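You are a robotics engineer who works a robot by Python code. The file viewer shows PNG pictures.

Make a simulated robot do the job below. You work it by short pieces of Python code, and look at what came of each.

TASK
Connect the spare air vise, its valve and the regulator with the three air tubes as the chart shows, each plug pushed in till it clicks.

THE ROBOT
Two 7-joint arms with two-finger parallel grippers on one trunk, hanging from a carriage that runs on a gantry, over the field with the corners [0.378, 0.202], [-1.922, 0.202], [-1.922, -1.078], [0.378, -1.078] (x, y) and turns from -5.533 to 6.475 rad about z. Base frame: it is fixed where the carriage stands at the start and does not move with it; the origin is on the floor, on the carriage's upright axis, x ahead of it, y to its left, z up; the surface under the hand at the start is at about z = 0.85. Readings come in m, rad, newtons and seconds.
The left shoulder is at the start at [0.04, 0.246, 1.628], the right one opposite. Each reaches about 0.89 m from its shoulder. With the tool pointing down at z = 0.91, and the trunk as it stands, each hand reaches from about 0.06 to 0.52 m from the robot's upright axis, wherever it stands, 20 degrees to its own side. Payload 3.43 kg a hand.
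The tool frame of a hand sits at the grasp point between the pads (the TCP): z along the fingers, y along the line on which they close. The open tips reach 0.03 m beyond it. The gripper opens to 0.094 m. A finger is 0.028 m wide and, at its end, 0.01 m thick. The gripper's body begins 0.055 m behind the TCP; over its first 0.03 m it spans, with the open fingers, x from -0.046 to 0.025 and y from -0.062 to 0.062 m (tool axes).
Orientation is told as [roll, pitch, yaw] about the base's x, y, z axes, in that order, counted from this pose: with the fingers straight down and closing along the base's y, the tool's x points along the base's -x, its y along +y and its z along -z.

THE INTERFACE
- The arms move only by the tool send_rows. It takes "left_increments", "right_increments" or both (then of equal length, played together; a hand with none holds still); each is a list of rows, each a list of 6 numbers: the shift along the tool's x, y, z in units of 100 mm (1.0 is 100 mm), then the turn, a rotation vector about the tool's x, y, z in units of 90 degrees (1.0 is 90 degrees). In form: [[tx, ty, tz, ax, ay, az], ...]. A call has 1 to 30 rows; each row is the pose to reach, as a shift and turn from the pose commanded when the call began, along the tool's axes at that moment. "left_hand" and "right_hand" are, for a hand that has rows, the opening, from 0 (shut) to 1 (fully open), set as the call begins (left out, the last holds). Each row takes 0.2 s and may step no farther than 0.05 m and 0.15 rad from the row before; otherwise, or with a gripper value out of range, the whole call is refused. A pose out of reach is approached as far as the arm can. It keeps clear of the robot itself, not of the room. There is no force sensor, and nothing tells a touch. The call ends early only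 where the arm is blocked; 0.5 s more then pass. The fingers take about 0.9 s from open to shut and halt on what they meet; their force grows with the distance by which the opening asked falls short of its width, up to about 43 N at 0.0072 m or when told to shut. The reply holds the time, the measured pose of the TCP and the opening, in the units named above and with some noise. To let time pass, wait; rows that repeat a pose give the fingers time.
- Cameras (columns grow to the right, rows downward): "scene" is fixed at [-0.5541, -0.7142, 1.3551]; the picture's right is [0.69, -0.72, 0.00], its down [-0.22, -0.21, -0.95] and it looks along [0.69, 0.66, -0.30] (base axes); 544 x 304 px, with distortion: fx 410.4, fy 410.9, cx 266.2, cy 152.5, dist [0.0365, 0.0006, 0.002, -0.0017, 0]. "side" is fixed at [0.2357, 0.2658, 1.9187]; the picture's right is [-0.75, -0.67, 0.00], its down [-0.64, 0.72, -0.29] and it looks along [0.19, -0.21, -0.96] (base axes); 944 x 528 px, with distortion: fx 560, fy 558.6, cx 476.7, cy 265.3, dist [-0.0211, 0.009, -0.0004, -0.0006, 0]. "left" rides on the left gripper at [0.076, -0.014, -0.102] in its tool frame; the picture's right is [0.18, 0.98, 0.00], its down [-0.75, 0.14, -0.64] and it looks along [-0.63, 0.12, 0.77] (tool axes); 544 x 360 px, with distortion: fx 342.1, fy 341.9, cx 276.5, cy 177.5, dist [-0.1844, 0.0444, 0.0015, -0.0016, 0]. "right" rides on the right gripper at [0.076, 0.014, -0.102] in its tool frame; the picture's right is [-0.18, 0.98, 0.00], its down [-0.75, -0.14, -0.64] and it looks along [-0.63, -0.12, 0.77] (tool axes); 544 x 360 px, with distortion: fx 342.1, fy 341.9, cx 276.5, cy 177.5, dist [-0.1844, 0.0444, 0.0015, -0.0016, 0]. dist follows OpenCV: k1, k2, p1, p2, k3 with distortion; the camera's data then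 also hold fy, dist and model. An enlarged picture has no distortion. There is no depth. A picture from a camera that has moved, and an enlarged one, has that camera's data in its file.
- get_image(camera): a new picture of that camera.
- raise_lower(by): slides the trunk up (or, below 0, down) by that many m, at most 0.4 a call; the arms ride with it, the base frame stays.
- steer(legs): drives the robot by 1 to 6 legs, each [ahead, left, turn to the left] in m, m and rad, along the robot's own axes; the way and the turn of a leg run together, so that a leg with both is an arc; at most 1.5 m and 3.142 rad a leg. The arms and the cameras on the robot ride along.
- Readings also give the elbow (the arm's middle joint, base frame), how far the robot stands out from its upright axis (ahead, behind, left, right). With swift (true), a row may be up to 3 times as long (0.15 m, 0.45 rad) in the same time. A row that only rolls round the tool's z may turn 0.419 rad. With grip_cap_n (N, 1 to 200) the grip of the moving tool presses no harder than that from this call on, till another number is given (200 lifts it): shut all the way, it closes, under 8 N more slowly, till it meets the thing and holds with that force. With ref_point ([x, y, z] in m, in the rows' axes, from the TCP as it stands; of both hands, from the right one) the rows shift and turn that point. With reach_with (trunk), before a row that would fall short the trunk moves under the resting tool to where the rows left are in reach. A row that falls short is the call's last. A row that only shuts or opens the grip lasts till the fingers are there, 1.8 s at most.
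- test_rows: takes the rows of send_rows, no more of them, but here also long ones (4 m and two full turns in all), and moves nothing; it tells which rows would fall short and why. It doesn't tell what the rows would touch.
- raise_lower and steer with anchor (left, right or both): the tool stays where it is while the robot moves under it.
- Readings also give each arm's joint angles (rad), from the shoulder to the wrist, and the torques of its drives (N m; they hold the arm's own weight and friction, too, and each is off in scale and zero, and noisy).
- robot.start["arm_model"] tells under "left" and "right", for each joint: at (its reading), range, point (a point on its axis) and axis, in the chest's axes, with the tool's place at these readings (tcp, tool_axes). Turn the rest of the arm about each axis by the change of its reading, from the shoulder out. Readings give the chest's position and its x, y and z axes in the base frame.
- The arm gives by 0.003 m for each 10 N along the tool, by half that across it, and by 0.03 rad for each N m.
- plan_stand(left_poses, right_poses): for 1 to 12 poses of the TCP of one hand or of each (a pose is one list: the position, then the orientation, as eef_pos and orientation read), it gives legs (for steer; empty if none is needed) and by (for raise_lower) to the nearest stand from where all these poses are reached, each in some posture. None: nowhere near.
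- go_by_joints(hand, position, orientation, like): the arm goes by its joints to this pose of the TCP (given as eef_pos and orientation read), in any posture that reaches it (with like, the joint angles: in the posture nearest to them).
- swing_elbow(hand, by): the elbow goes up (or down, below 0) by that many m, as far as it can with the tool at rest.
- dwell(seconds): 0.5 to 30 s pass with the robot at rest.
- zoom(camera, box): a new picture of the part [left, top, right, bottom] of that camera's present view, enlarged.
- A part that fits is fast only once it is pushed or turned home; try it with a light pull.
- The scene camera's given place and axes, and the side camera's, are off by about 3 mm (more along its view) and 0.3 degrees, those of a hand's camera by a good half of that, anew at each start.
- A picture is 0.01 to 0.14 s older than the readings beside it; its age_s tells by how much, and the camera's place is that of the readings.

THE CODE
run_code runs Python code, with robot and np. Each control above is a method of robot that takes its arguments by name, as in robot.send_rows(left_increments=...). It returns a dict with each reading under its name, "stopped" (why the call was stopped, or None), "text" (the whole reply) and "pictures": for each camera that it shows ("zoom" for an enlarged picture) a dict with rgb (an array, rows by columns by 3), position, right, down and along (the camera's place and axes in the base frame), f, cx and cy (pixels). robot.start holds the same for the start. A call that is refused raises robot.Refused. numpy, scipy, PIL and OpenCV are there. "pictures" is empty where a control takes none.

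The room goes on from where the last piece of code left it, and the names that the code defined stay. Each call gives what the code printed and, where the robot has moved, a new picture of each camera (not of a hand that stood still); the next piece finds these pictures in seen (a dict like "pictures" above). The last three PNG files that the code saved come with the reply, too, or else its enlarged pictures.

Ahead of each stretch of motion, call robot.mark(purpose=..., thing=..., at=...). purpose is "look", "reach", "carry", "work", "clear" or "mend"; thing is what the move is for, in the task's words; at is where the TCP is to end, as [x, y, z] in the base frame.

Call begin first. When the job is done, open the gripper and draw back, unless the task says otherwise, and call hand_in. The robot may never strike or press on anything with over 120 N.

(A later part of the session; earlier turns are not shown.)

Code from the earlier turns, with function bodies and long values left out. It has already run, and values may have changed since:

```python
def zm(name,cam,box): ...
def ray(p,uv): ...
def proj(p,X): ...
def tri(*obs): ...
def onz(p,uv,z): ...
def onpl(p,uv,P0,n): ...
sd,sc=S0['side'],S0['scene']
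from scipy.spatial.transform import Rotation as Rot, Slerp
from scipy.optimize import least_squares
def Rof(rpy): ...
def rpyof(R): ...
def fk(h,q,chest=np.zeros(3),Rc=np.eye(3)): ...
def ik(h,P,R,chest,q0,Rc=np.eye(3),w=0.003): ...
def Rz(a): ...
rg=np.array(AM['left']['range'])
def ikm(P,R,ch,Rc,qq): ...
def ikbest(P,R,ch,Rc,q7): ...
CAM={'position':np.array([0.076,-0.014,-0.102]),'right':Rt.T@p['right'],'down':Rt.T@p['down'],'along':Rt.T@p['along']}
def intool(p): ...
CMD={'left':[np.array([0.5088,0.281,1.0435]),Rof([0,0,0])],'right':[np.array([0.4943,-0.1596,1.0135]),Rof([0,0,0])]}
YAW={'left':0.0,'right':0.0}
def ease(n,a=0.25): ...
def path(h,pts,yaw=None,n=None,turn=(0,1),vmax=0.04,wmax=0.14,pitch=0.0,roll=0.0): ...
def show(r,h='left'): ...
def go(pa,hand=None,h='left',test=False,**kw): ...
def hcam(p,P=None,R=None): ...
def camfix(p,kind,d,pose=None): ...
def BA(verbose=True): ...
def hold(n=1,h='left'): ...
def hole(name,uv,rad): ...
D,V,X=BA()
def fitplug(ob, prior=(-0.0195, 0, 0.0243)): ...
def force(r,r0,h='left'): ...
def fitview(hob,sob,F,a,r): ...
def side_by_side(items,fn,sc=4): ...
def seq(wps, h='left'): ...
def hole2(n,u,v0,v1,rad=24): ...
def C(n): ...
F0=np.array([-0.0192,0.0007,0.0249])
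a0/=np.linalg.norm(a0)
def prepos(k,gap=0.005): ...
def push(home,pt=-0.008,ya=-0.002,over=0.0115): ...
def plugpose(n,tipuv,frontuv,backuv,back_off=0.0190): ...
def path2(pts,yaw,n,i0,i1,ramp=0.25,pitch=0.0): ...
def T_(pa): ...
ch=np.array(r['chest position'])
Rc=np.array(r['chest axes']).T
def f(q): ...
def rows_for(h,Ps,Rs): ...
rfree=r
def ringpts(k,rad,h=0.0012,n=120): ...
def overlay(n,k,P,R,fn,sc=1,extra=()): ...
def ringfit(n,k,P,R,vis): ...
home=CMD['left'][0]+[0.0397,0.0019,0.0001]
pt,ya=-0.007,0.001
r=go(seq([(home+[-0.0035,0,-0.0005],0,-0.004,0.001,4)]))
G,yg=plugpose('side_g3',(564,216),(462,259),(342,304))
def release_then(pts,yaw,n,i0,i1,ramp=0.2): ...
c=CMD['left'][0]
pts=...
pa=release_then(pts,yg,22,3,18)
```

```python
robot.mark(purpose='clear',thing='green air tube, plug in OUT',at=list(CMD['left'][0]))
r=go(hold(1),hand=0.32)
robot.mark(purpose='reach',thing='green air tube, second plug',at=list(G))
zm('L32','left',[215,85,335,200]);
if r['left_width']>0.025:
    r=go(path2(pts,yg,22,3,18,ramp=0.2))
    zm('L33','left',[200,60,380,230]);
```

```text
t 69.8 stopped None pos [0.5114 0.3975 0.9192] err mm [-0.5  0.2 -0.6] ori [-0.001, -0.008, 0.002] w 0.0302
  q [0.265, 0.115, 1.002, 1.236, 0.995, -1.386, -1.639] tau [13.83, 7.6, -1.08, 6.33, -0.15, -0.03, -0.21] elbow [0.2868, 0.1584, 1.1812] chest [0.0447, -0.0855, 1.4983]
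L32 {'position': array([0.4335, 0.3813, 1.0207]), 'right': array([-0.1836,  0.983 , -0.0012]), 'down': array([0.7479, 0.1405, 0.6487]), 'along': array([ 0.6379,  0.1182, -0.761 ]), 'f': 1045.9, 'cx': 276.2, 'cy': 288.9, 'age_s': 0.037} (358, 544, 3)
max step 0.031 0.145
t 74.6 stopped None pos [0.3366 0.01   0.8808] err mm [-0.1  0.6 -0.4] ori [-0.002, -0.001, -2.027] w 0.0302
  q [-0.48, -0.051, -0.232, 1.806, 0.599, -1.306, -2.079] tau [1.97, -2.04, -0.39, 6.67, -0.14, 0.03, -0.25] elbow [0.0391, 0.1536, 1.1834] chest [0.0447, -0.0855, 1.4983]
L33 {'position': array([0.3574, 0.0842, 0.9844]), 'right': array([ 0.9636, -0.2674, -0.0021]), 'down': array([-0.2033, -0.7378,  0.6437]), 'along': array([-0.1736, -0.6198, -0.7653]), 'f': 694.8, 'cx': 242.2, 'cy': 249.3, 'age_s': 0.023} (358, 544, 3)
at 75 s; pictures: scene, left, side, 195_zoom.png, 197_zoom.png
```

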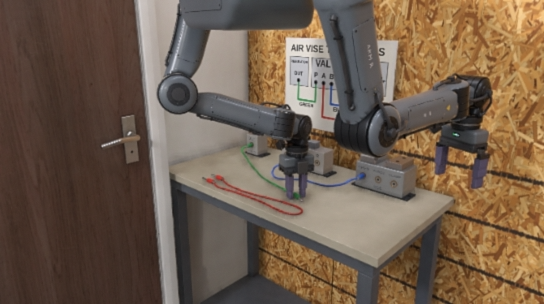

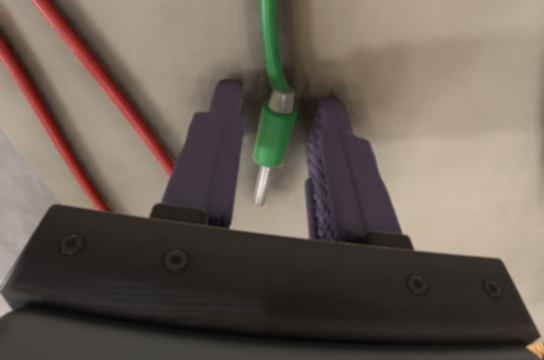

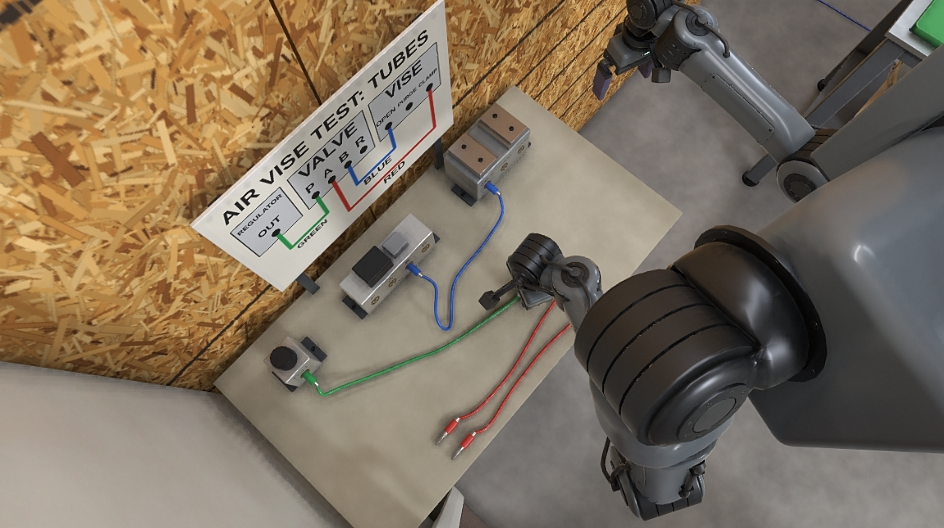

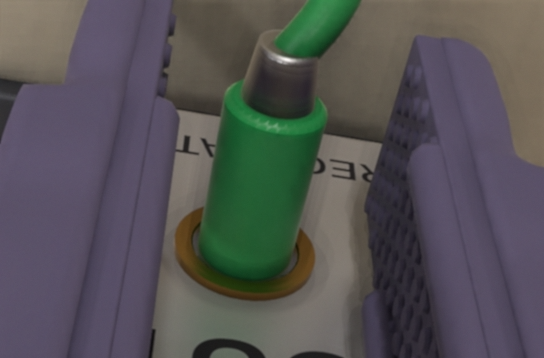

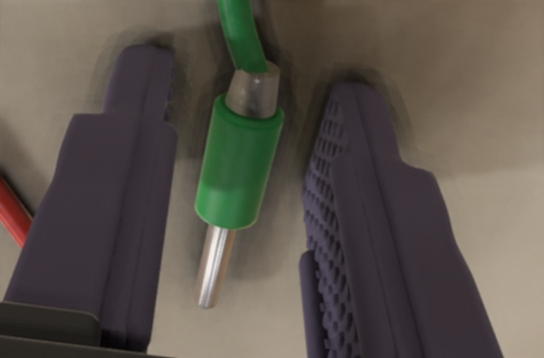

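```python
r=go(hold(1),hand=0.0)
pre=prepos('P',0.005)
pts=[[G[0],G[1]+0.002,0.925],[0.35,0.07,0.96],[0.365,0.17,0.955],[0.40,pre[1],0.93],[0.45,pre[1],pre[2]],pre]
pa=path2(pts,0.0,21,2,18,ramp=0.22);t=T_(pa);print(t)
if 0.010<r['left_width']<0.014 and t.startswith('every'):
    robot.mark(purpose='carry',thing='green air tube, plug to valve port P',at=list(pre))
    r=go(pa);rfree=r
    zm('sc34','scene',[268,140,308,165]);zm('L34','left',[100,70,440,260]);zm('L34b','left',[245,180,315,240]);
```

```text
t 75.4 stopped None pos [0.3365 0.0102 0.8808] err mm [-0.2  0.8 -0.4] ori [-0.002, -0.001, -2.027] w 0.0127
  q [-0.48, -0.051, -0.232, 1.806, 0.599, -1.306, -2.079] tau [2.59, -2.05, -0.91, 6.1, -0.08, -0.06, -0.22] elbow [0.0391, 0.1536, 1.1834] chest [0.0447, -0.0855, 1.4983]
max step 0.02 0.135
every row is in reach
t 79.9 stopped None pos [0.4775 0.2144 0.9203] err mm [-1.   0.2  0. ] ori [0.002, 0.0, 0.005] w 0.0126
  q [-0.021, -0.11, 0.476, 1.602, 1.171, -1.473, -1.3] tau [10.75, 1.9, -0.4, 6.72, -0.14, -0.11, -0.28] elbow [0.1779, 0.1055, 1.158] chest [0.0447, -0.0855, 1.4985]
sc34 {'position': array([-0.5541, -0.7142,  1.3551]), 'right': array([ 0.6905, -0.7233,  0.    ]), 'down': array([-0.2183, -0.2084, -0.9534]), 'along': array([ 0.6896,  0.6583, -0.3018]), 'f': 5059.1, 'cx': 3.1, 'cy': 153.5, 'age_s': 0.015} (307, 544, 3)
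L34 {'position': array([0.4029, 0.1991, 1.0242]), 'right': array([-0.1865,  0.9825,  0.0014]), 'down': array([0.7531, 0.1421, 0.6423]), 'along': array([ 0.6309,  0.1209, -0.7664]), 'f': 510.6, 'cx': 282.4, 'cy': 200.2, 'age_s': 0.041} (358, 544, 3)
L34b {'position': array([0.4029, 0.1991, 1.0242]), 'right': array([-0.1865,  0.9825,  0.0014]), 'down': array([0.7531, 0.1421, 0.6423]), 'along': array([ 0.6309,  0.1209, -0.7664]), 'f': 2025.9, 'cx': 250.8, 'cy': -15.1, 'age_s': 0.041} (358, 544, 3)
at 80 s; pictures: scene, left, side, 202_zoom.png, 203_zoom.png, 204_zoom.png
```

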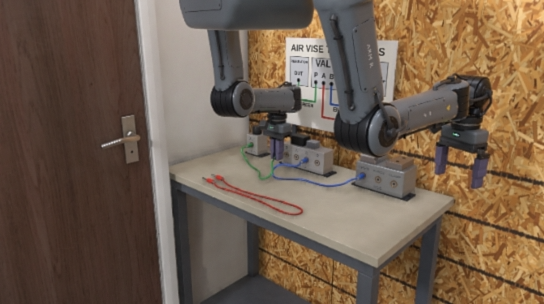

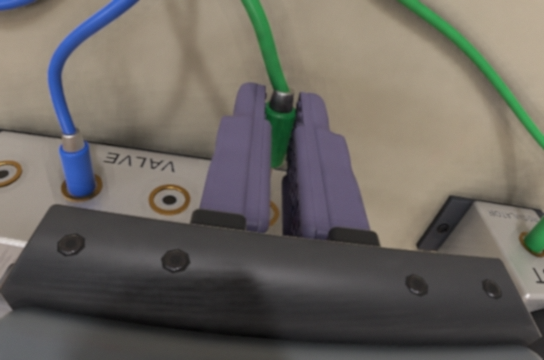

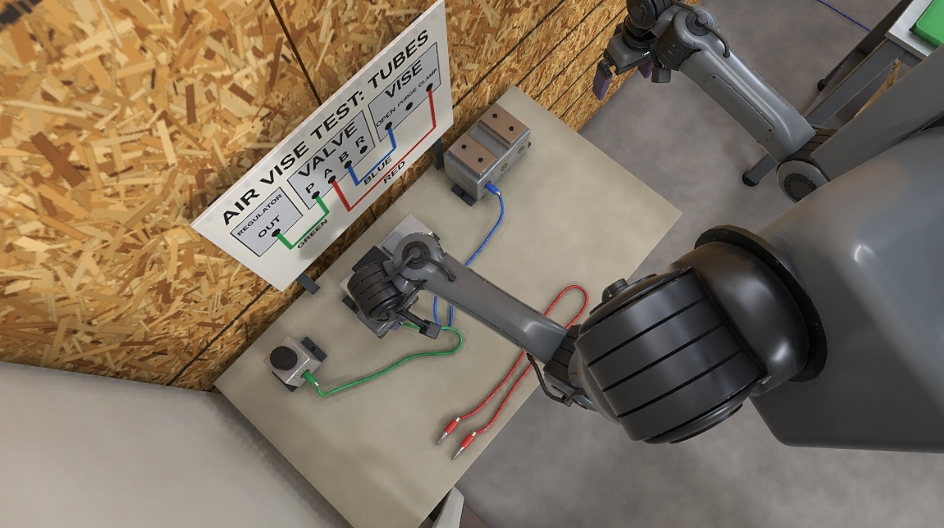

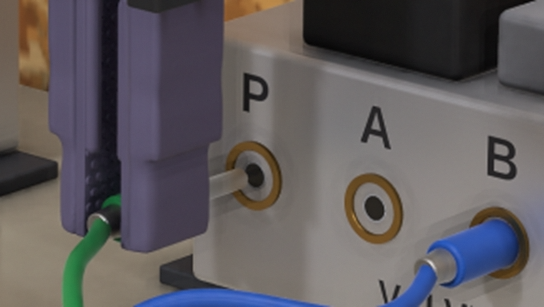

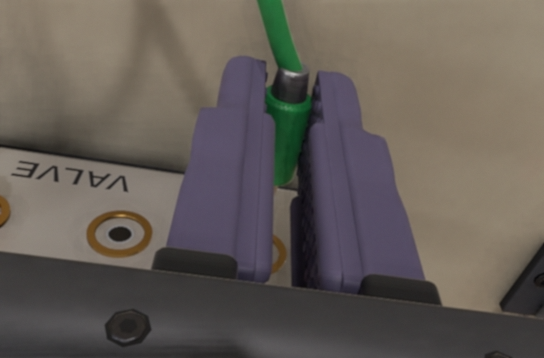

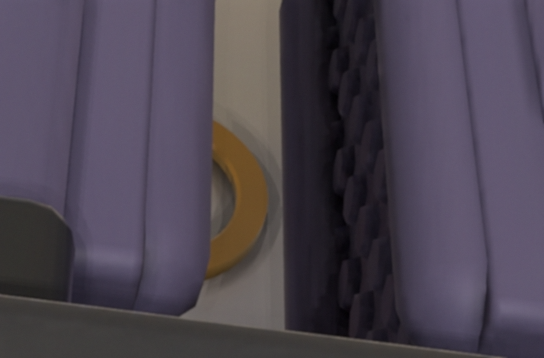

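```python
side_by_side([('sc34',(205,135,295,225)),('sc34',(65,180,155,265))],'tip.png',5)
uv=ringfit('L34b','P',np.array(r['left_eef_pos']),Rof(r['left_orientation']),[(216,100),(280,100),(282,325),(198,312),(212,260)])
hA=hole('L34',(120,234),17)[0];print(hole('sc34',(374,208),17),proj(C('sc34'),X['A']))
F=F0+[0.001,0,0]
P,R=fitview([('L34','A',hA,0.6),('L34b','P',uv,3.0)],[],F,a0,r)
tip=P+R@(F+0.03*a0);print('tip-port mm',((tip-X['P'])*1000).round(1),'axis',R@a0)
print('pred tip centre',proj(C('sc34'),P+R@(F+0.027*a0)),'nut',proj(C('sc34'),P+R@(F-0.034*a0)))
```

```text
ring shift (np.float32(528.0), 14, -15) 4601.0
(array([374.0908, 207.7702]), 365.375) [373.197  207.4456]
res [-0.4  0.6  0.2 -0.4  0.8 -1.1  1.3 -0.3 -0.2  0.1] dP [ 0.8 -1.1  1.3] rpy [ 0.0015 -0.0004  0.0051]
tip-port mm [-6.2 -0.5  1.4] axis [ 1.      0.0081 -0.0046]
pred tip centre [234.3776 177.2029] nut [ 96.1717 224.3216]
at 80 s; pictures: tip.png
```

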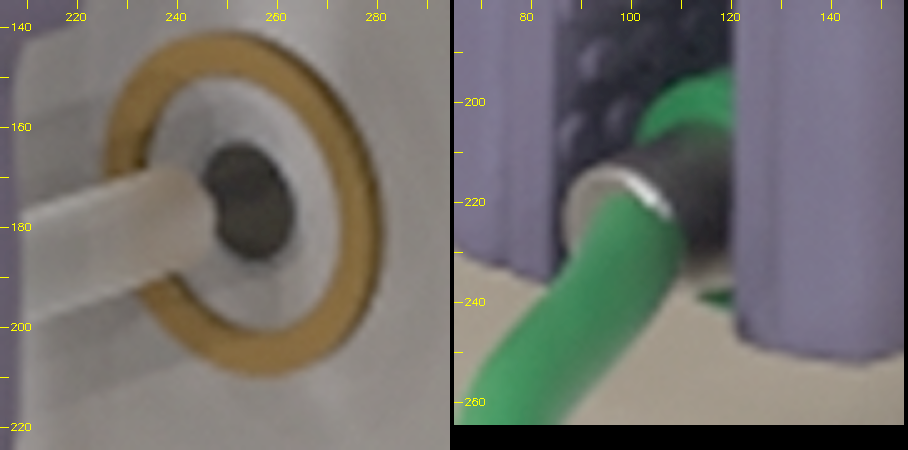

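```python
P,R=fitview([('L34','A',hA,0.6),('L34b','P',uv,3.0)],[('sc34',0.034,(98.5-0.9,225-0.3),1.2),('sc34',-0.027,(237.5-0.9,179-0.3),1.2)],F,a0,r)
tip=P+R@(F+0.03*a0);e=tip-X['P'];print('tip-port mm',(e*1000).round(1),'axis',R@a0)
pt,ya=-0.004,-0.006
home=CMD['left'][0]+[0.0312-e[0],-e[1]-0.049*ya,-e[2]+0.049*pt];print(home)
def push(home,pt,ya,over=0.012):
    return seq([(home-[0.034,0,0],0,pt,ya,1),(home-[0.028,0,0],0,pt,ya,2),(home-[0.014,0,0],0,pt,ya,3),(home+[0.005,0,0.0008],0,pt-0.006,ya,4),(home+[over,0,0.002],0,pt-0.012,ya,2)])
robot.mark(purpose='work',thing='green air tube, push plug into valve port P',at=list(home))
r=go(push(home,pt,ya));print('force by hand',force(r,rfree))
zm('sc35','scene',[268,140,308,165]);zm('L35b','left',[245,140,315,200]);
print('nut at home',proj(C('sc35'),X['P']-[0.033,0,0]))
```

```text
res [-0.5  0.4  0.7 -0.4 -0.1  0.5 -0.8 -0.4  1.3 -1.2  0.9 -0.2  0.   0. ] dP [ 1.3 -1.2  0.9] rpy [0.0015 0.     0.005 ]
tip-port mm [-5.7 -0.6  1. ] axis [ 1.     0.008 -0.005]
[0.5154 0.2151 0.9191]
t 82.6 stopped None pos [0.515  0.216  0.9185] err mm [-12.4   0.9  -2.6] ori [0.001, 0.011, -0.001] w 0.0127
  q [0.086, -0.056, 0.475, 1.471, 1.138, -1.471, -1.26] tau [28.61, 4.69, -2.45, 8.36, -1.79, 1.23, -0.2] elbow [0.2173, 0.1091, 1.1626] chest [0.0426, -0.0828, 1.4987]
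force by hand [20.4  0.2 -6.7]
sc35 {'position': array([-0.5541, -0.7142,  1.3551]), 'right': array([ 0.6905, -0.7233,  0.    ]), 'down': array([-0.2183, -0.2084, -0.9534]), 'along': array([ 0.6896,  0.6583, -0.3018]), 'f': 5059.1, 'cx': 3.1, 'cy': 153.5, 'age_s': 0.041} (307, 544, 3)
L35b {'position': array([0.4411, 0.2016, 1.0218]), 'right': array([-0.184 ,  0.9829,  0.0046]), 'down': array([0.7607, 0.1395, 0.6339]), 'along': array([ 0.6225,  0.1202, -0.7734]), 'f': 2032.5, 'cx': 250.7, 'cy': 224.1, 'age_s': 0.034} (358, 544, 3)
nut at home [179.483  199.7843]
at 83 s; pictures: scene, right, left, side, 207_zoom.png, 208_zoom.png
```

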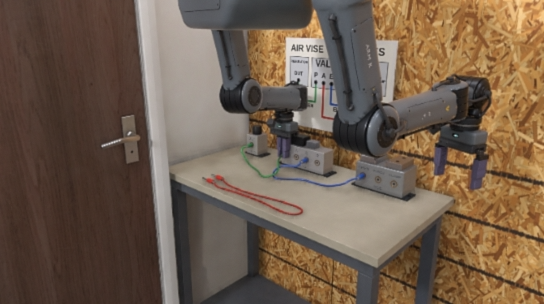

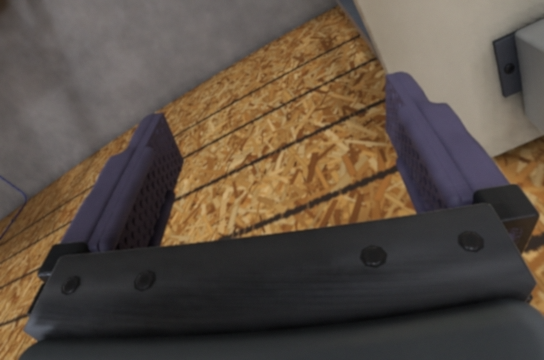

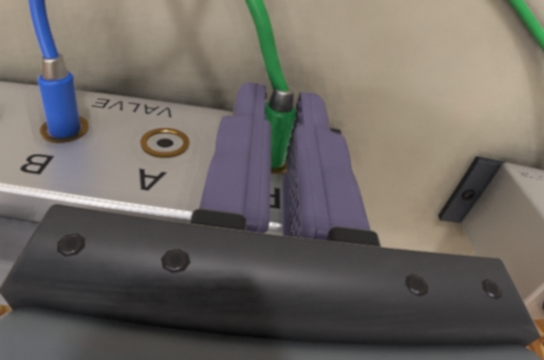

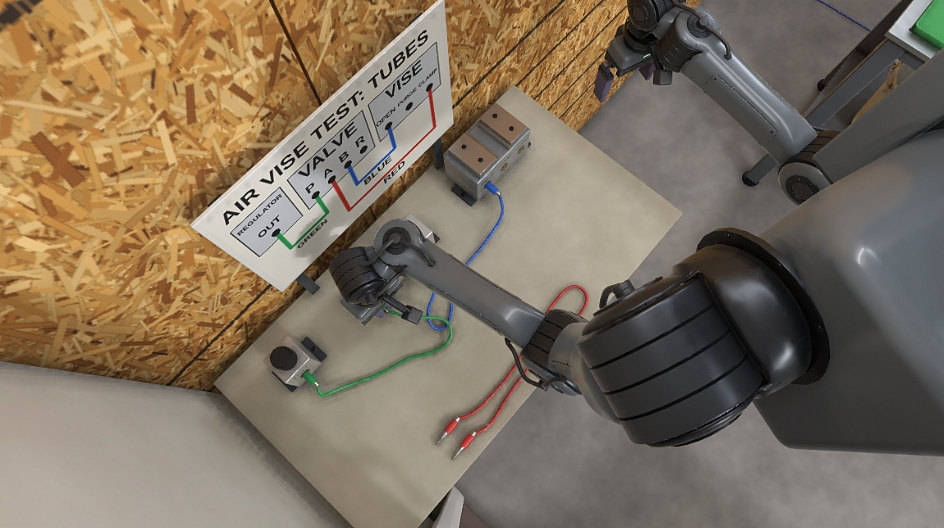

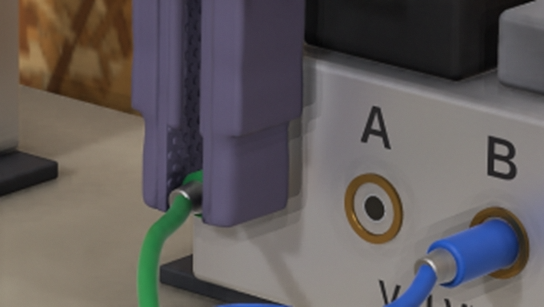

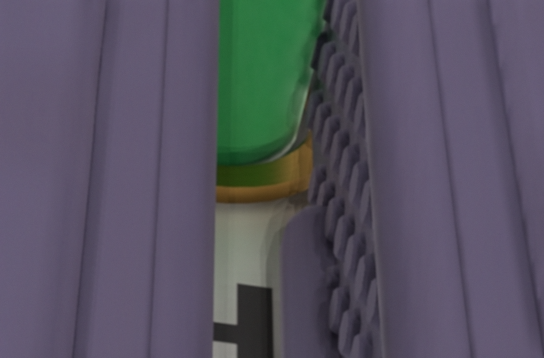

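```python
robot.mark(purpose='work',thing='green air tube, light pull on the plug in P',at=list(home))
r=go(seq([(home+[-0.004,0,-0.0005],0,-0.001,ya,4)]));print('force by hand',force(r,rfree))
zm('L36b','left',[245,140,315,200]);zm('side_r3','side',[400,400,520,470]);zm('sc_r3','scene',[190,163,250,198]);
```

```text
t 83.7 stopped None pos [0.5145 0.2161 0.9181] err mm [ 3.1  1.  -0.5] ori [0.0, -0.002, -0.004] w 0.0126
  q [0.072, -0.082, 0.504, 1.497, 1.112, -1.452, -1.265] tau [10.85, 1.49, -0.08, 6.49, 0.3, -0.62, -0.32] elbow [0.2123, 0.1033, 1.1619] chest [0.0461, -0.0845, 1.4979]
force by hand [-4.8 -1.   3.9]
L36b {'position': array([0.4382, 0.2019, 1.0222]), 'right': array([-0.1821,  0.9833, -0.0001]), 'down': array([0.7509, 0.1391, 0.6457]), 'along': array([ 0.6348,  0.1175, -0.7637]), 'f': 2032.5, 'cx': 250.7, 'cy': 224.1, 'age_s': 0.031} (358, 544, 3)
side_r3 {'position': array([0.2357, 0.2658, 1.9187]), 'right': array([-0.7469, -0.665 ,  0.    ]), 'down': array([-0.6372,  0.7157, -0.2859]), 'along': array([ 0.1901, -0.2135, -0.9583]), 'f': 4144.4, 'cx': 595.5, 'cy': -1001.1, 'age_s': 0.044} (523, 944, 3)
sc_r3 {'position': array([-0.5541, -0.7142,  1.3551]), 'right': array([ 0.6905, -0.7233,  0.    ]), 'down': array([-0.2183, -0.2084, -0.9534]), 'along': array([ 0.6896,  0.6583, -0.3018]), 'f': 3607.0, 'cx': 677.3, 'cy': -91.9, 'age_s': 0.038} (307, 544, 3)
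at 84 s; pictures: scene, right, side, 211_zoom.png, 212_zoom.png, 213_zoom.png
```

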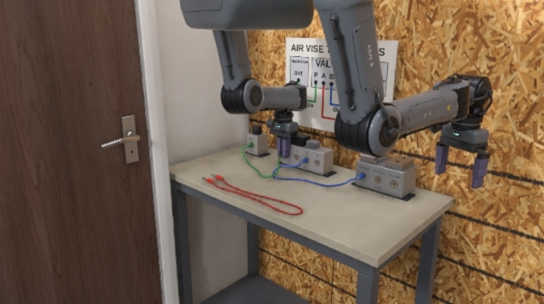

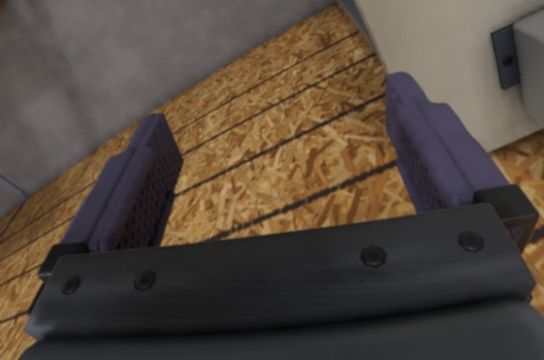

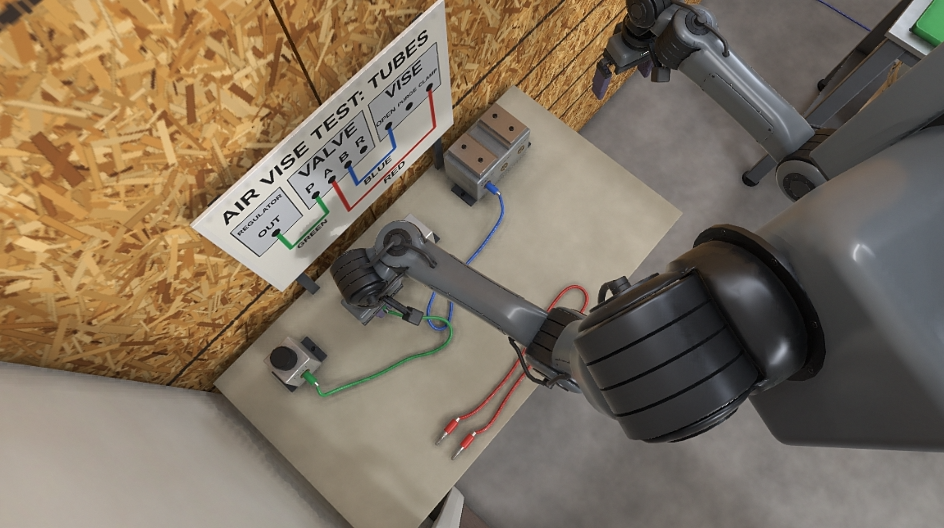

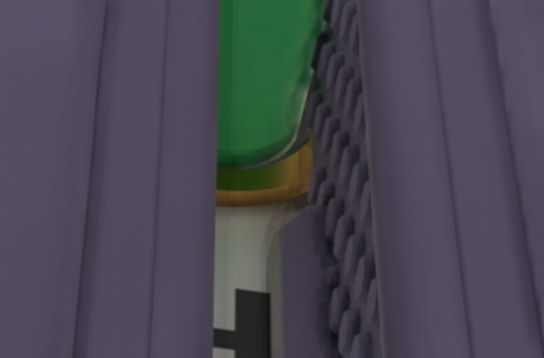

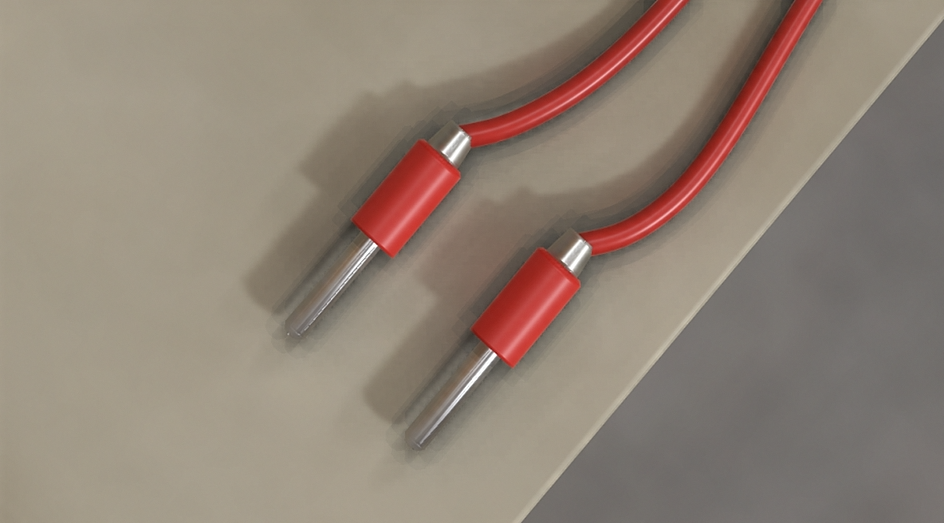

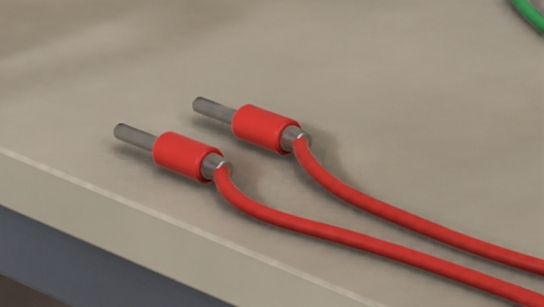

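```python
G,yr=plugpose('side_r3',(289,334),(372,240),(462,133),0.0185);print(G,yr)
G2,yr2=plugpose('side_r3',(409,448),(493,350),(583,239),0.0185);print(G2,yr2)
print(tri((C('side_r3'),(289,334)),(C('sc_r3'),(193,102))),tri((C('side_r3'),(462,133)),(C('sc_r3'),(299,142))))
c=CMD['left'][0]
pts=[[c[0]-0.001,c[1],0.95],[0.50,c[1],0.975],[0.40,0.25,0.98],[G[0]+0.01,G[1],0.965],[G[0],G[1],0.92],G]
pa=path2(pts,yr,18,3,15,ramp=0.22);print(np.c_[pa[0],pa[2]]);print(T_(pa))
for j5 in (-0.6,0,0.6,1.0):
  for GG in (G,G2):
    def f(q):
        p,R_,_=fk('left',q,ch,Rc);return np.r_[p-GG,0.2*Rot.from_matrix(R_@Rof([0,0,yr]).T).as_rotvec(),q[4]-j5]
    s=least_squares(f,[-0.4,0,0.8,1.8,j5,-1.3,1-j5]);print(s.x.round(2),s.cost.round(6),fk('left',s.x,ch,Rc)[2][[3,4]].round(3).tolist())
```

```text
len 0.06309600511536734 front [0.2742 0.3029 0.857 ] [0.2744 0.3028 0.857 ] yaw 90.16368952674439
[0.2745 0.2843 0.8812] 1.5736532479876175
len 0.06419623792728388 front [0.2348 0.3023 0.857 ] [0.2351 0.3023 0.857 ] yaw 90.64352283252026
[0.2353 0.2838 0.8812] 1.582027919034135
(array([0.2742, 0.3329, 0.8566]), [0.0004, 0.0004]) (array([0.2743, 0.2698, 0.8566]), [0.0005, 0.0005])
max step 0.024 0.144
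[[ 0.5113  0.2151  0.9216 -0.006 ]
 [ 0.5107  0.2151  0.9309 -0.006 ]
 [ 0.5082  0.2154  0.9461 -0.006 ]
 [ 0.4969  0.2178  0.9639  0.0658]
 [ 0.4752  0.2243  0.9727  0.2094]
 [ 0.4522  0.2318  0.9761  0.353 ]
 [ 0.429   0.2395  0.9772  0.4966]
 [ 0.4058  0.2472  0.977   0.6402]
 [ 0.3825  0.2546  0.9758  0.7838]
 [ 0.3593  0.2618  0.9734  0.9274]
 [ 0.3362  0.2688  0.9694  1.071 ]
 [ 0.3136  0.2752  0.9625  1.2146]
 [ 0.2934  0.2806  0.9502  1.3582]
 [ 0.2803  0.2835  0.93    1.5019]
 [ 0.2758  0.2842  0.9089  1.5737]
 [ 0.2747  0.2843  0.8936  1.5737]
 [ 0.2745  0.2843  0.8843  1.5737]
 [ 0.2745  0.2843  0.8812  1.5737]]
left hand would fall short: row 13, 14, 15, 16, 17, 18 (row 13: the arm would meet the robot's body; short by 0.022 m and 0.14 rad; another posture of the arm reaches the last pose; with reach_with the robot looks for a place from which the rows are in reach)
[-0.39 -0.41  1.11  1.85 -0.6  -1.26  1.36] 0.0 [[0.028, 0.066, 1.196], [0.202, 0.268, 1.095]]
[-0.38 -0.51  1.22  1.88 -0.6  -1.23  1.23] 0.0 [[0.023, 0.038, 1.206], [0.166, 0.259, 1.098]]
[-0.17 -0.54  1.26  1.87 -0.   -1.31  0.62] 0.0 [[0.078, 0.007, 1.196], [0.231, 0.223, 1.092]]
[-0.06 -0.62  1.48  1.9  -0.   -1.28  0.43] 0.0 [[0.097, -0.023, 1.205], [0.205, 0.215, 1.094]]
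[ 0.11 -0.55  1.45  1.85  0.6  -1.26 -0.12] 0.0 [[0.151, -0.02, 1.196], [0.283, 0.21, 1.095]]
[ 0.29 -0.56  1.75  1.88  0.6  -1.23 -0.38] 0.0 [[0.192, -0.038, 1.206], [0.263, 0.215, 1.098]]
[ 0.57 -0.36  1.94  1.8   1.   -1.06 -0.95] 1e-05 [[0.293, -0.012, 1.218], [0.333, 0.249, 1.111]]
[ 0.63 -0.3   2.12  1.83  1.   -1.07 -1.14] 3.5e-05 [[0.314, 0.002, 1.221], [0.302, 0.265, 1.112]]
at 84 s; pictures: scene, side
```

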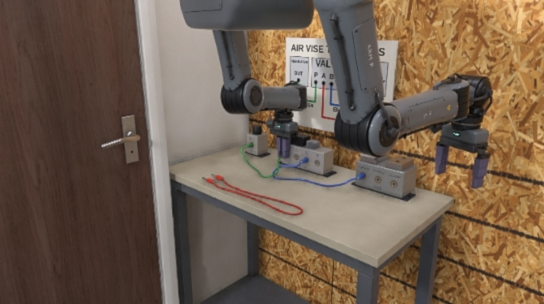

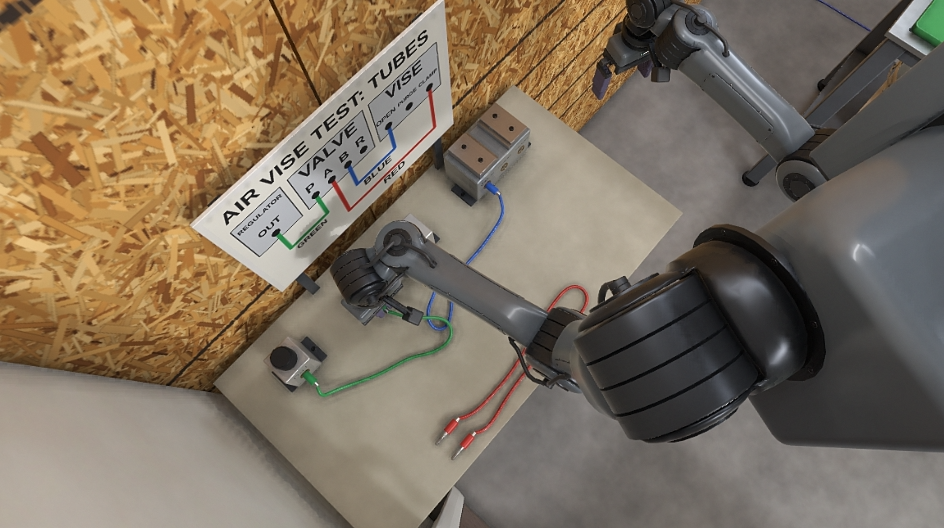

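```python
def sols(P,yaw,j2s=(-0.2,-0.1,0,0.1,0.2,0.35)):
    out=[]
    for j2 in j2s:
        for j5 in(-1,0,1):
            def f(q):
                p,R_,_=fk('left',q,ch,Rc);return np.r_[p-P,0.2*Rot.from_matrix(R_@Rof([0,0,yaw]).T).as_rotvec(),q[1]-j2]
            s=least_squares(f,np.clip([-0.5,j2,0.5,1.8,j5,-1.2,yaw-j5-0.3],rg[:,0]+.1,rg[:,1]-.1),bounds=(rg[:,0],rg[:,1]))
            if s.cost<1e-8 and not any(np.abs(s.x-o).max()<0.02 for o in out): out.append(s.x)
    return out
for nm,P_ in [('r1',G),('r1up',G+[0,0,0.06]),('r2',G2),('r2up',G2+[0,0,0.06])]:
    print(nm)
    for q in sols(P_,yr): print('  ',q.round(2),fk('left',q,ch,Rc)[2][3].round(2))
```

```text
r1
   [-0.58 -0.2   0.88  1.82 -0.88 -1.14  1.9 ] [-0.01  0.15  1.21]
   [-0.66 -0.1   0.78  1.81 -0.92 -1.08  2.07] [-0.01  0.19  1.22]
   [-0.72 -0.    0.68  1.81 -0.92 -1.02  2.22] [-0.02  0.22  1.23]
   [-0.77  0.1   0.59  1.81 -0.91 -0.97  2.34] [-0.02  0.25  1.24]
   [-0.81  0.2   0.51  1.82 -0.89 -0.91  2.45] [-0.01  0.29  1.25]
   [-0.87  0.35  0.39  1.82 -0.84 -0.84  2.6 ] [0.   0.33 1.27]
r1up
   [-0.61 -0.1   0.92  1.97 -1.42 -1.14  2.47] [-0.    0.19  1.21]
   [-0.71 -0.    0.81  1.98 -1.35 -1.07  2.56] [-0.02  0.22  1.23]
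   [-0.78  0.1   0.71  1.99 -1.28 -1.    2.64] [-0.02  0.26  1.24]
   [-0.85  0.2   0.63  2.   -1.2  -0.94  2.72] [-0.02  0.29  1.26]
   [-0.93  0.35  0.52  2.01 -1.1  -0.87  2.83] [-0.01  0.34  1.29]
r2
   [-0.71 -0.2   0.82  1.85 -0.85 -1.05  1.94] [-0.04  0.16  1.23]
   [-0.79 -0.1   0.72  1.85 -0.85 -0.99  2.08] [-0.05  0.2   1.24]
   [-0.84 -0.    0.62  1.85 -0.84 -0.94  2.2 ] [-0.05  0.23  1.25]
   [-0.89  0.1   0.54  1.86 -0.81 -0.89  2.31] [-0.05  0.26  1.27]
   [-0.94  0.2   0.46  1.86 -0.77 -0.85  2.42] [-0.04  0.29  1.28]
   [-0.99  0.35  0.35  1.87 -0.71 -0.79  2.56] [-0.02  0.34  1.3 ]
r2up
   [-0.7  -0.2   0.95  2.02 -1.3  -1.1   2.3 ] [-0.04  0.16  1.23]
   [-0.8  -0.1   0.83  2.03 -1.23 -1.03  2.4 ] [-0.05  0.2   1.25]
   [-0.88 -0.    0.73  2.04 -1.16 -0.98  2.49] [-0.06  0.24  1.26]
   [-0.94  0.1   0.65  2.04 -1.09 -0.93  2.57] [-0.06  0.27  1.28]
   [-1.    0.2   0.57  2.05 -1.03 -0.88  2.64] [-0.05  0.3   1.3 ]
   [-1.07  0.35  0.47  2.06 -0.92 -0.82  2.75] [-0.03  0.34  1.32]
at 84 s; pictures: none, as the robot has not moved
```

```python
robot.mark(purpose='clear',thing='green air tube, plug in P',at=[0.475,0.222,0.985])
c=CMD['left'][0].copy();e=rpyof(CMD['left'][1])
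r=go(seq([(c,e[0],e[1],e[2],1),(c+[0,0,0.012],0,0,0,1),(c+[-0.004,0,0.04],0,0,0,1),(np.array([0.49,0.218,0.978]),0,0,0.05,1),(np.array([0.475,0.222,0.985]),0,0,0.12,1)]),hand=0.32)
q_now=np.array(r['left_joint angles'])
Pg=G+[0,0,0.045]
qg=sols(Pg,yr,(0.15,))[0];print(qg)
for t in np.linspace(0,1,11):
    p,R_,pp=fk('left',q_now+(qg-q_now)*t,ch,Rc);print(p,rpyof(R_).round(2),pp[3].round(2),'tip',(p+R_[:,2]*0.03).round(3),'cam',(p+R_@CAM['position']).round(3))
```

```text
t 85.6 stopped None pos [0.4746 0.2213 0.9861] err mm [-0.4 -0.7  1.1] ori [-0.001, 0.002, 0.117] w 0.0305
  q [-0.208, 0.164, 0.211, 1.829, 1.164, -1.789, -0.867] tau [8.18, 4.27, 1.8, 6.28, -0.02, -0.13, -0.29] elbow [0.1525, 0.2038, 1.1664] chest [0.0462, -0.0844, 1.4983]
[-0.8154  0.15    0.638   1.9514 -1.1451 -0.9689  2.6044]
[0.4749 0.221  0.9866] [0.   0.   0.12] [0.15 0.2  1.17] tip [0.475 0.221 0.957] cam [0.401 0.198 1.089]
[0.466  0.2515 0.9788] [ 0.11 -0.01  0.27] [0.13 0.21 1.17] tip [0.465 0.255 0.949] cam [0.399 0.206 1.078]
[0.4594 0.2767 0.9721] [ 0.2  -0.08  0.41] [0.11 0.22 1.17] tip [0.459 0.283 0.943] cam [0.397 0.212 1.063]
[0.4534 0.2955 0.9656] [ 0.23 -0.16  0.54] [0.1  0.23 1.18] tip [0.454 0.304 0.937] cam [0.395 0.217 1.048]
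[0.4461 0.3077 0.9586] [ 0.21 -0.25  0.67] [0.08 0.23 1.19] tip [0.448 0.317 0.93 ] cam [0.392 0.22  1.034]
[0.4354 0.3135 0.9507] [ 0.15 -0.31  0.8 ] [0.06 0.24 1.19] tip [0.438 0.323 0.923] cam [0.386 0.219 1.022]
[0.4193 0.3135 0.9423] [ 0.07 -0.33  0.95] [0.04 0.25 1.2 ] tip [0.423 0.322 0.914] cam [0.376 0.217 1.013]
[0.3961 0.3089 0.934 ] [-0.02 -0.29  1.1 ] [0.03 0.26 1.21] tip [0.4   0.316 0.905] cam [0.361 0.212 1.01 ]
[0.3644 0.3013 0.9273] [-0.07 -0.21  1.25] [0.01 0.26 1.23] tip [0.368 0.307 0.898] cam [0.341 0.208 1.012]
[0.3238 0.2925 0.924 ] [-0.07 -0.1   1.4 ] [-0.01  0.27  1.24] tip [0.326 0.295 0.894] cam [0.317 0.206 1.018]
[0.2745 0.2843 0.9262] [ 0.   -0.    1.57] [-0.02  0.27  1.25] tip [0.274 0.284 0.896] cam [0.289 0.208 1.028]
at 86 s; pictures: scene, left, side
```

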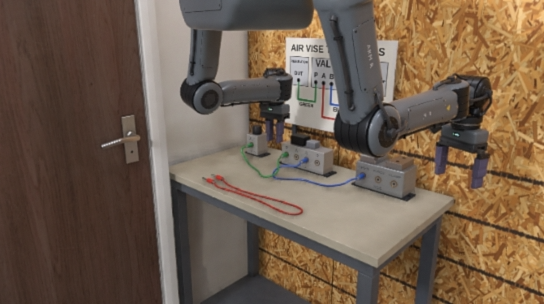

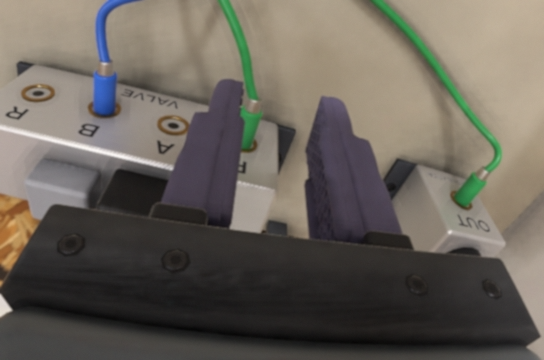

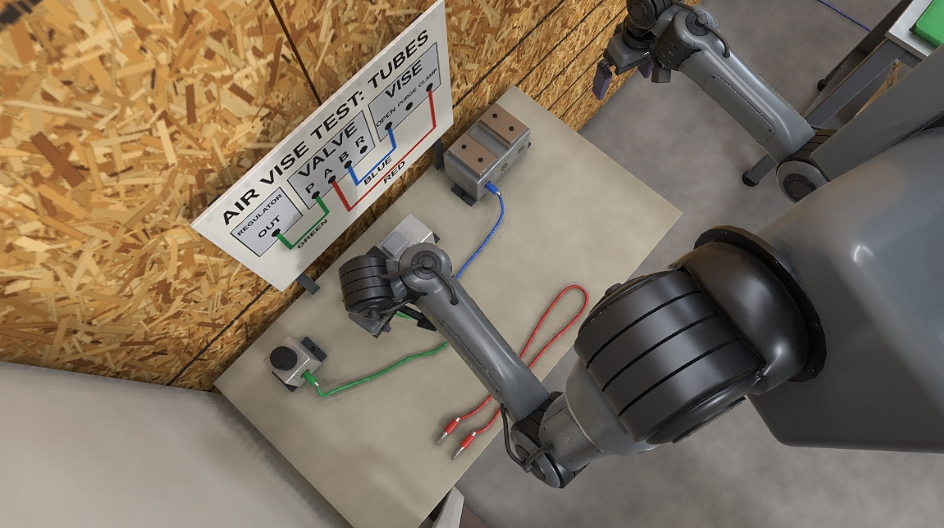

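```python
robot.mark(purpose='reach',thing='red air tube, first plug',at=list(G))
r=robot.go_by_joints(hand='left',position=list(map(float,Pg)),orientation=[0.0,0.0,float(yr)],like=list(map(float,qg)))
CMD['left']=[Pg.copy(),Rof([0,0,yr])];YAW['left']=yr;show(r)
pa=path('left',[G],n=4);t=T_(pa);print(t)
if not r['stopped'] and np.linalg.norm(np.array(r['left_eef_pos'])-Pg)<0.004 and t.startswith('every'):
    r=go(pa)
    zm('L37','left',[200,60,380,230]);
```

```text
t 90.1 stopped None pos [0.2742 0.2841 0.9264] err mm [-0.3 -0.2  0.2] ori [0.001, 0.001, 1.573] w 0.0305
  q [-0.801, 0.126, 0.658, 1.951, -1.161, -0.983, 2.585] tau [-5.54, 3.36, 3.52, 4.96, -0.14, -0.01, -0.19] elbow [-0.024, 0.2667, 1.2446] chest [0.0461, -0.0843, 1.4983]
every row is in reach
t 91.4 stopped None pos [0.2754 0.2845 0.8806] err mm [ 0.9  0.2 -0.6] ori [0.001, 0.001, 1.571] w 0.0305
  q [-0.787, 0.145, 0.56, 1.817, -0.913, -0.946, 2.396] tau [-5.98, 3.3, 3.08, 5.45, -0.04, 0.07, -0.27] elbow [-0.0146, 0.2691, 1.2442] chest [0.0461, -0.0843, 1.498]
L37 {'position': array([0.2893, 0.2082, 0.9848]), 'right': array([-0.9832, -0.1823, -0.0002]), 'down': array([-0.1399,  0.7538,  0.642 ]), 'along': array([-0.117 ,  0.6313, -0.7667]), 'f': 694.8, 'cx': 242.2, 'cy': 249.3, 'age_s': 0.025} (358, 544, 3)
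at 91 s; pictures: scene, left, side, 222_zoom.png
```

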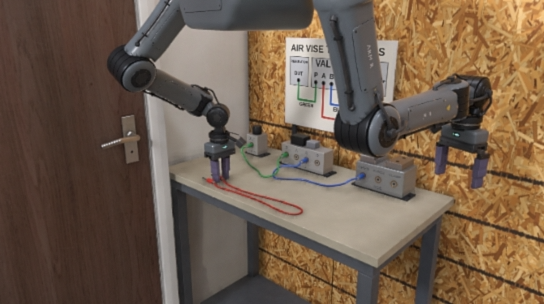

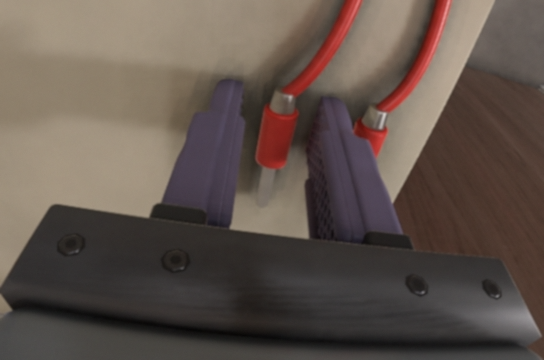

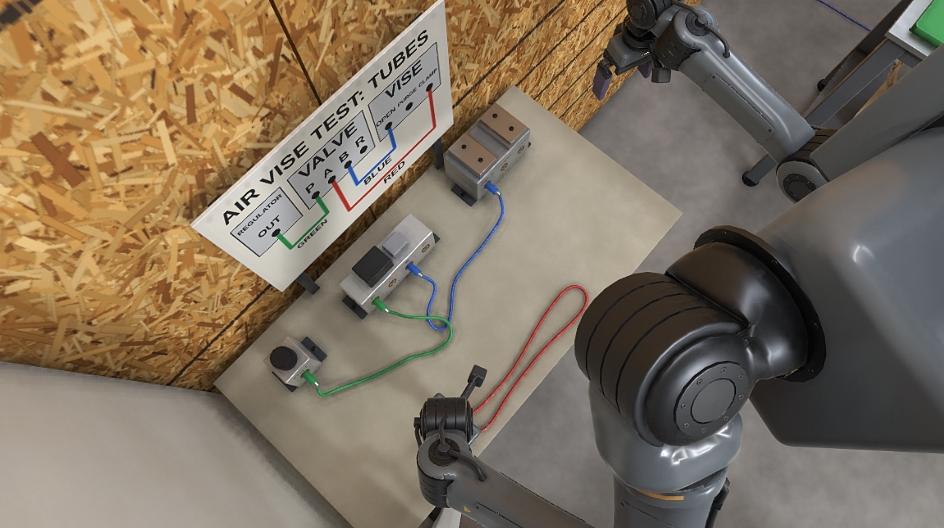

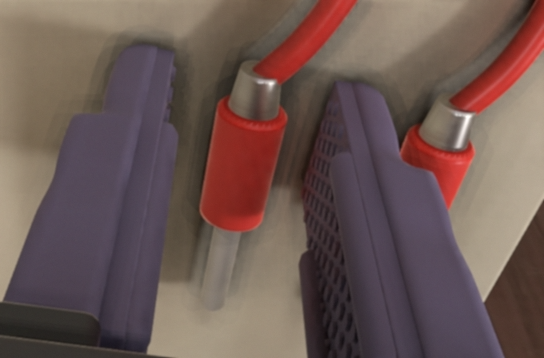

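```python
r=go(hold(1),hand=0.0)
pre=prepos('CLAMP',0.005)
pts=[[G[0]+0.003,G[1]-0.002,0.92],[0.315,0.23,0.95],[0.34,0.05,0.96],[0.36,-0.14,0.95],[0.41,pre[1],0.925],[0.45,pre[1],pre[2]],pre]
pa=path2(pts,0.0,22,2,18,ramp=0.22);print(T_(pa))
ext=(np.r_[pa[0],[pre+[0.025,0,0],pre+[0.05,0,0]]],pa[1]+[pa[1][-1]]*2,None);print(T_(ext))
```

```text
t 92.1 stopped None pos [0.2752 0.2844 0.8805] err mm [ 0.7  0.1 -0.7] ori [0.001, 0.001, 1.571] w 0.0124
  q [-0.787, 0.145, 0.56, 1.817, -0.913, -0.946, 2.396] tau [-5.31, 3.6, 2.9, 4.95, -0.12, 0.01, -0.19] elbow [-0.0146, 0.2691, 1.2442] chest [0.046, -0.0844, 1.498]
max step 0.036 0.105
every row is in reach
every row is in reach
at 92 s; pictures: scene, left, side
```

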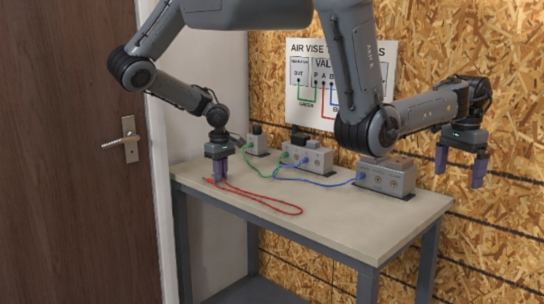

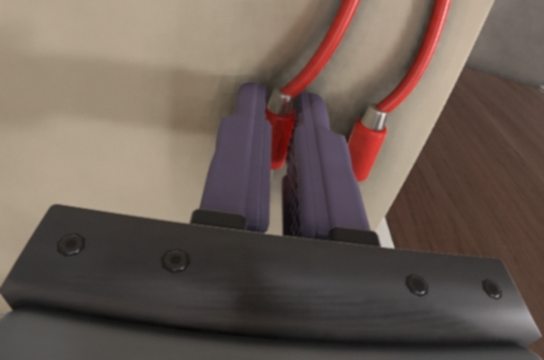

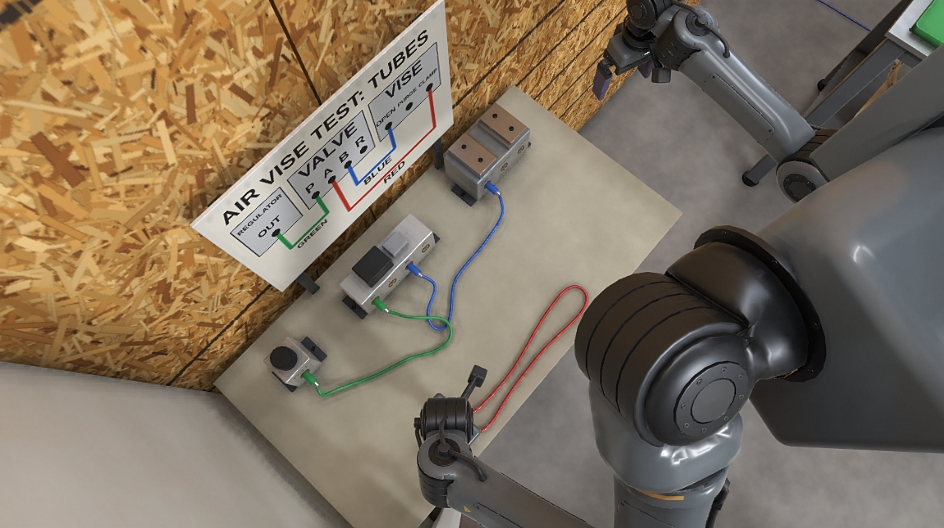

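```python
robot.mark(purpose='carry',thing='red air tube, plug to vise port CLAMP',at=list(pre))
r=go(pa);rfree=r
print(proj(sc,X['CLAMP']))
zm('sc38','scene',[370,170,410,195]);zm('L38','left',[200,70,540,260]);zm('L38b','left',[245,180,315,240]);
```

```text
t 94.4 stopped None pos [0.3306 0.1145 0.9545] err mm [-148.   321.4   34.1] ori [-0.002, 0.0, 0.956] w 0.0123
  q [-0.468, 0.49, -0.01, 2.049, -1.47, -1.14, 3.007] tau [3.41, 4.0, 2.37, 5.43, -0.15, 0.08, -0.19] elbow [0.1218, 0.3179, 1.2175] chest [0.046, -0.0839, 1.4984]
[395.0961 184.7069]
sc38 {'position': array([-0.5541, -0.7142,  1.3551]), 'right': array([ 0.6905, -0.7233,  0.    ]), 'down': array([-0.2183, -0.2084, -0.9534]), 'along': array([ 0.6896,  0.6583, -0.3018]), 'f': 5042.7, 'cx': -1245.7, 'cy': -212.8, 'age_s': 0.021} (307, 544, 3)
L38 {'position': array([0.2983, 0.0442, 1.0586]), 'right': array([-0.9086,  0.4178, -0.0013]), 'down': array([0.3193, 0.6965, 0.6426]), 'along': array([ 0.2693,  0.5834, -0.7662]), 'f': 483.8, 'cx': 111.0, 'cy': 201.1, 'age_s': 0.047} (358, 544, 3)
L38b {'position': array([0.2983, 0.0442, 1.0586]), 'right': array([-0.9086,  0.4178, -0.0013]), 'down': array([0.3193, 0.6965, 0.6426]), 'along': array([ 0.2693,  0.5834, -0.7662]), 'f': 2025.9, 'cx': 250.8, 'cy': -15.1, 'age_s': 0.047} (358, 544, 3)
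at 94 s; pictures: scene, left, side, 229_zoom.png, 230_zoom.png, 231_zoom.png
```

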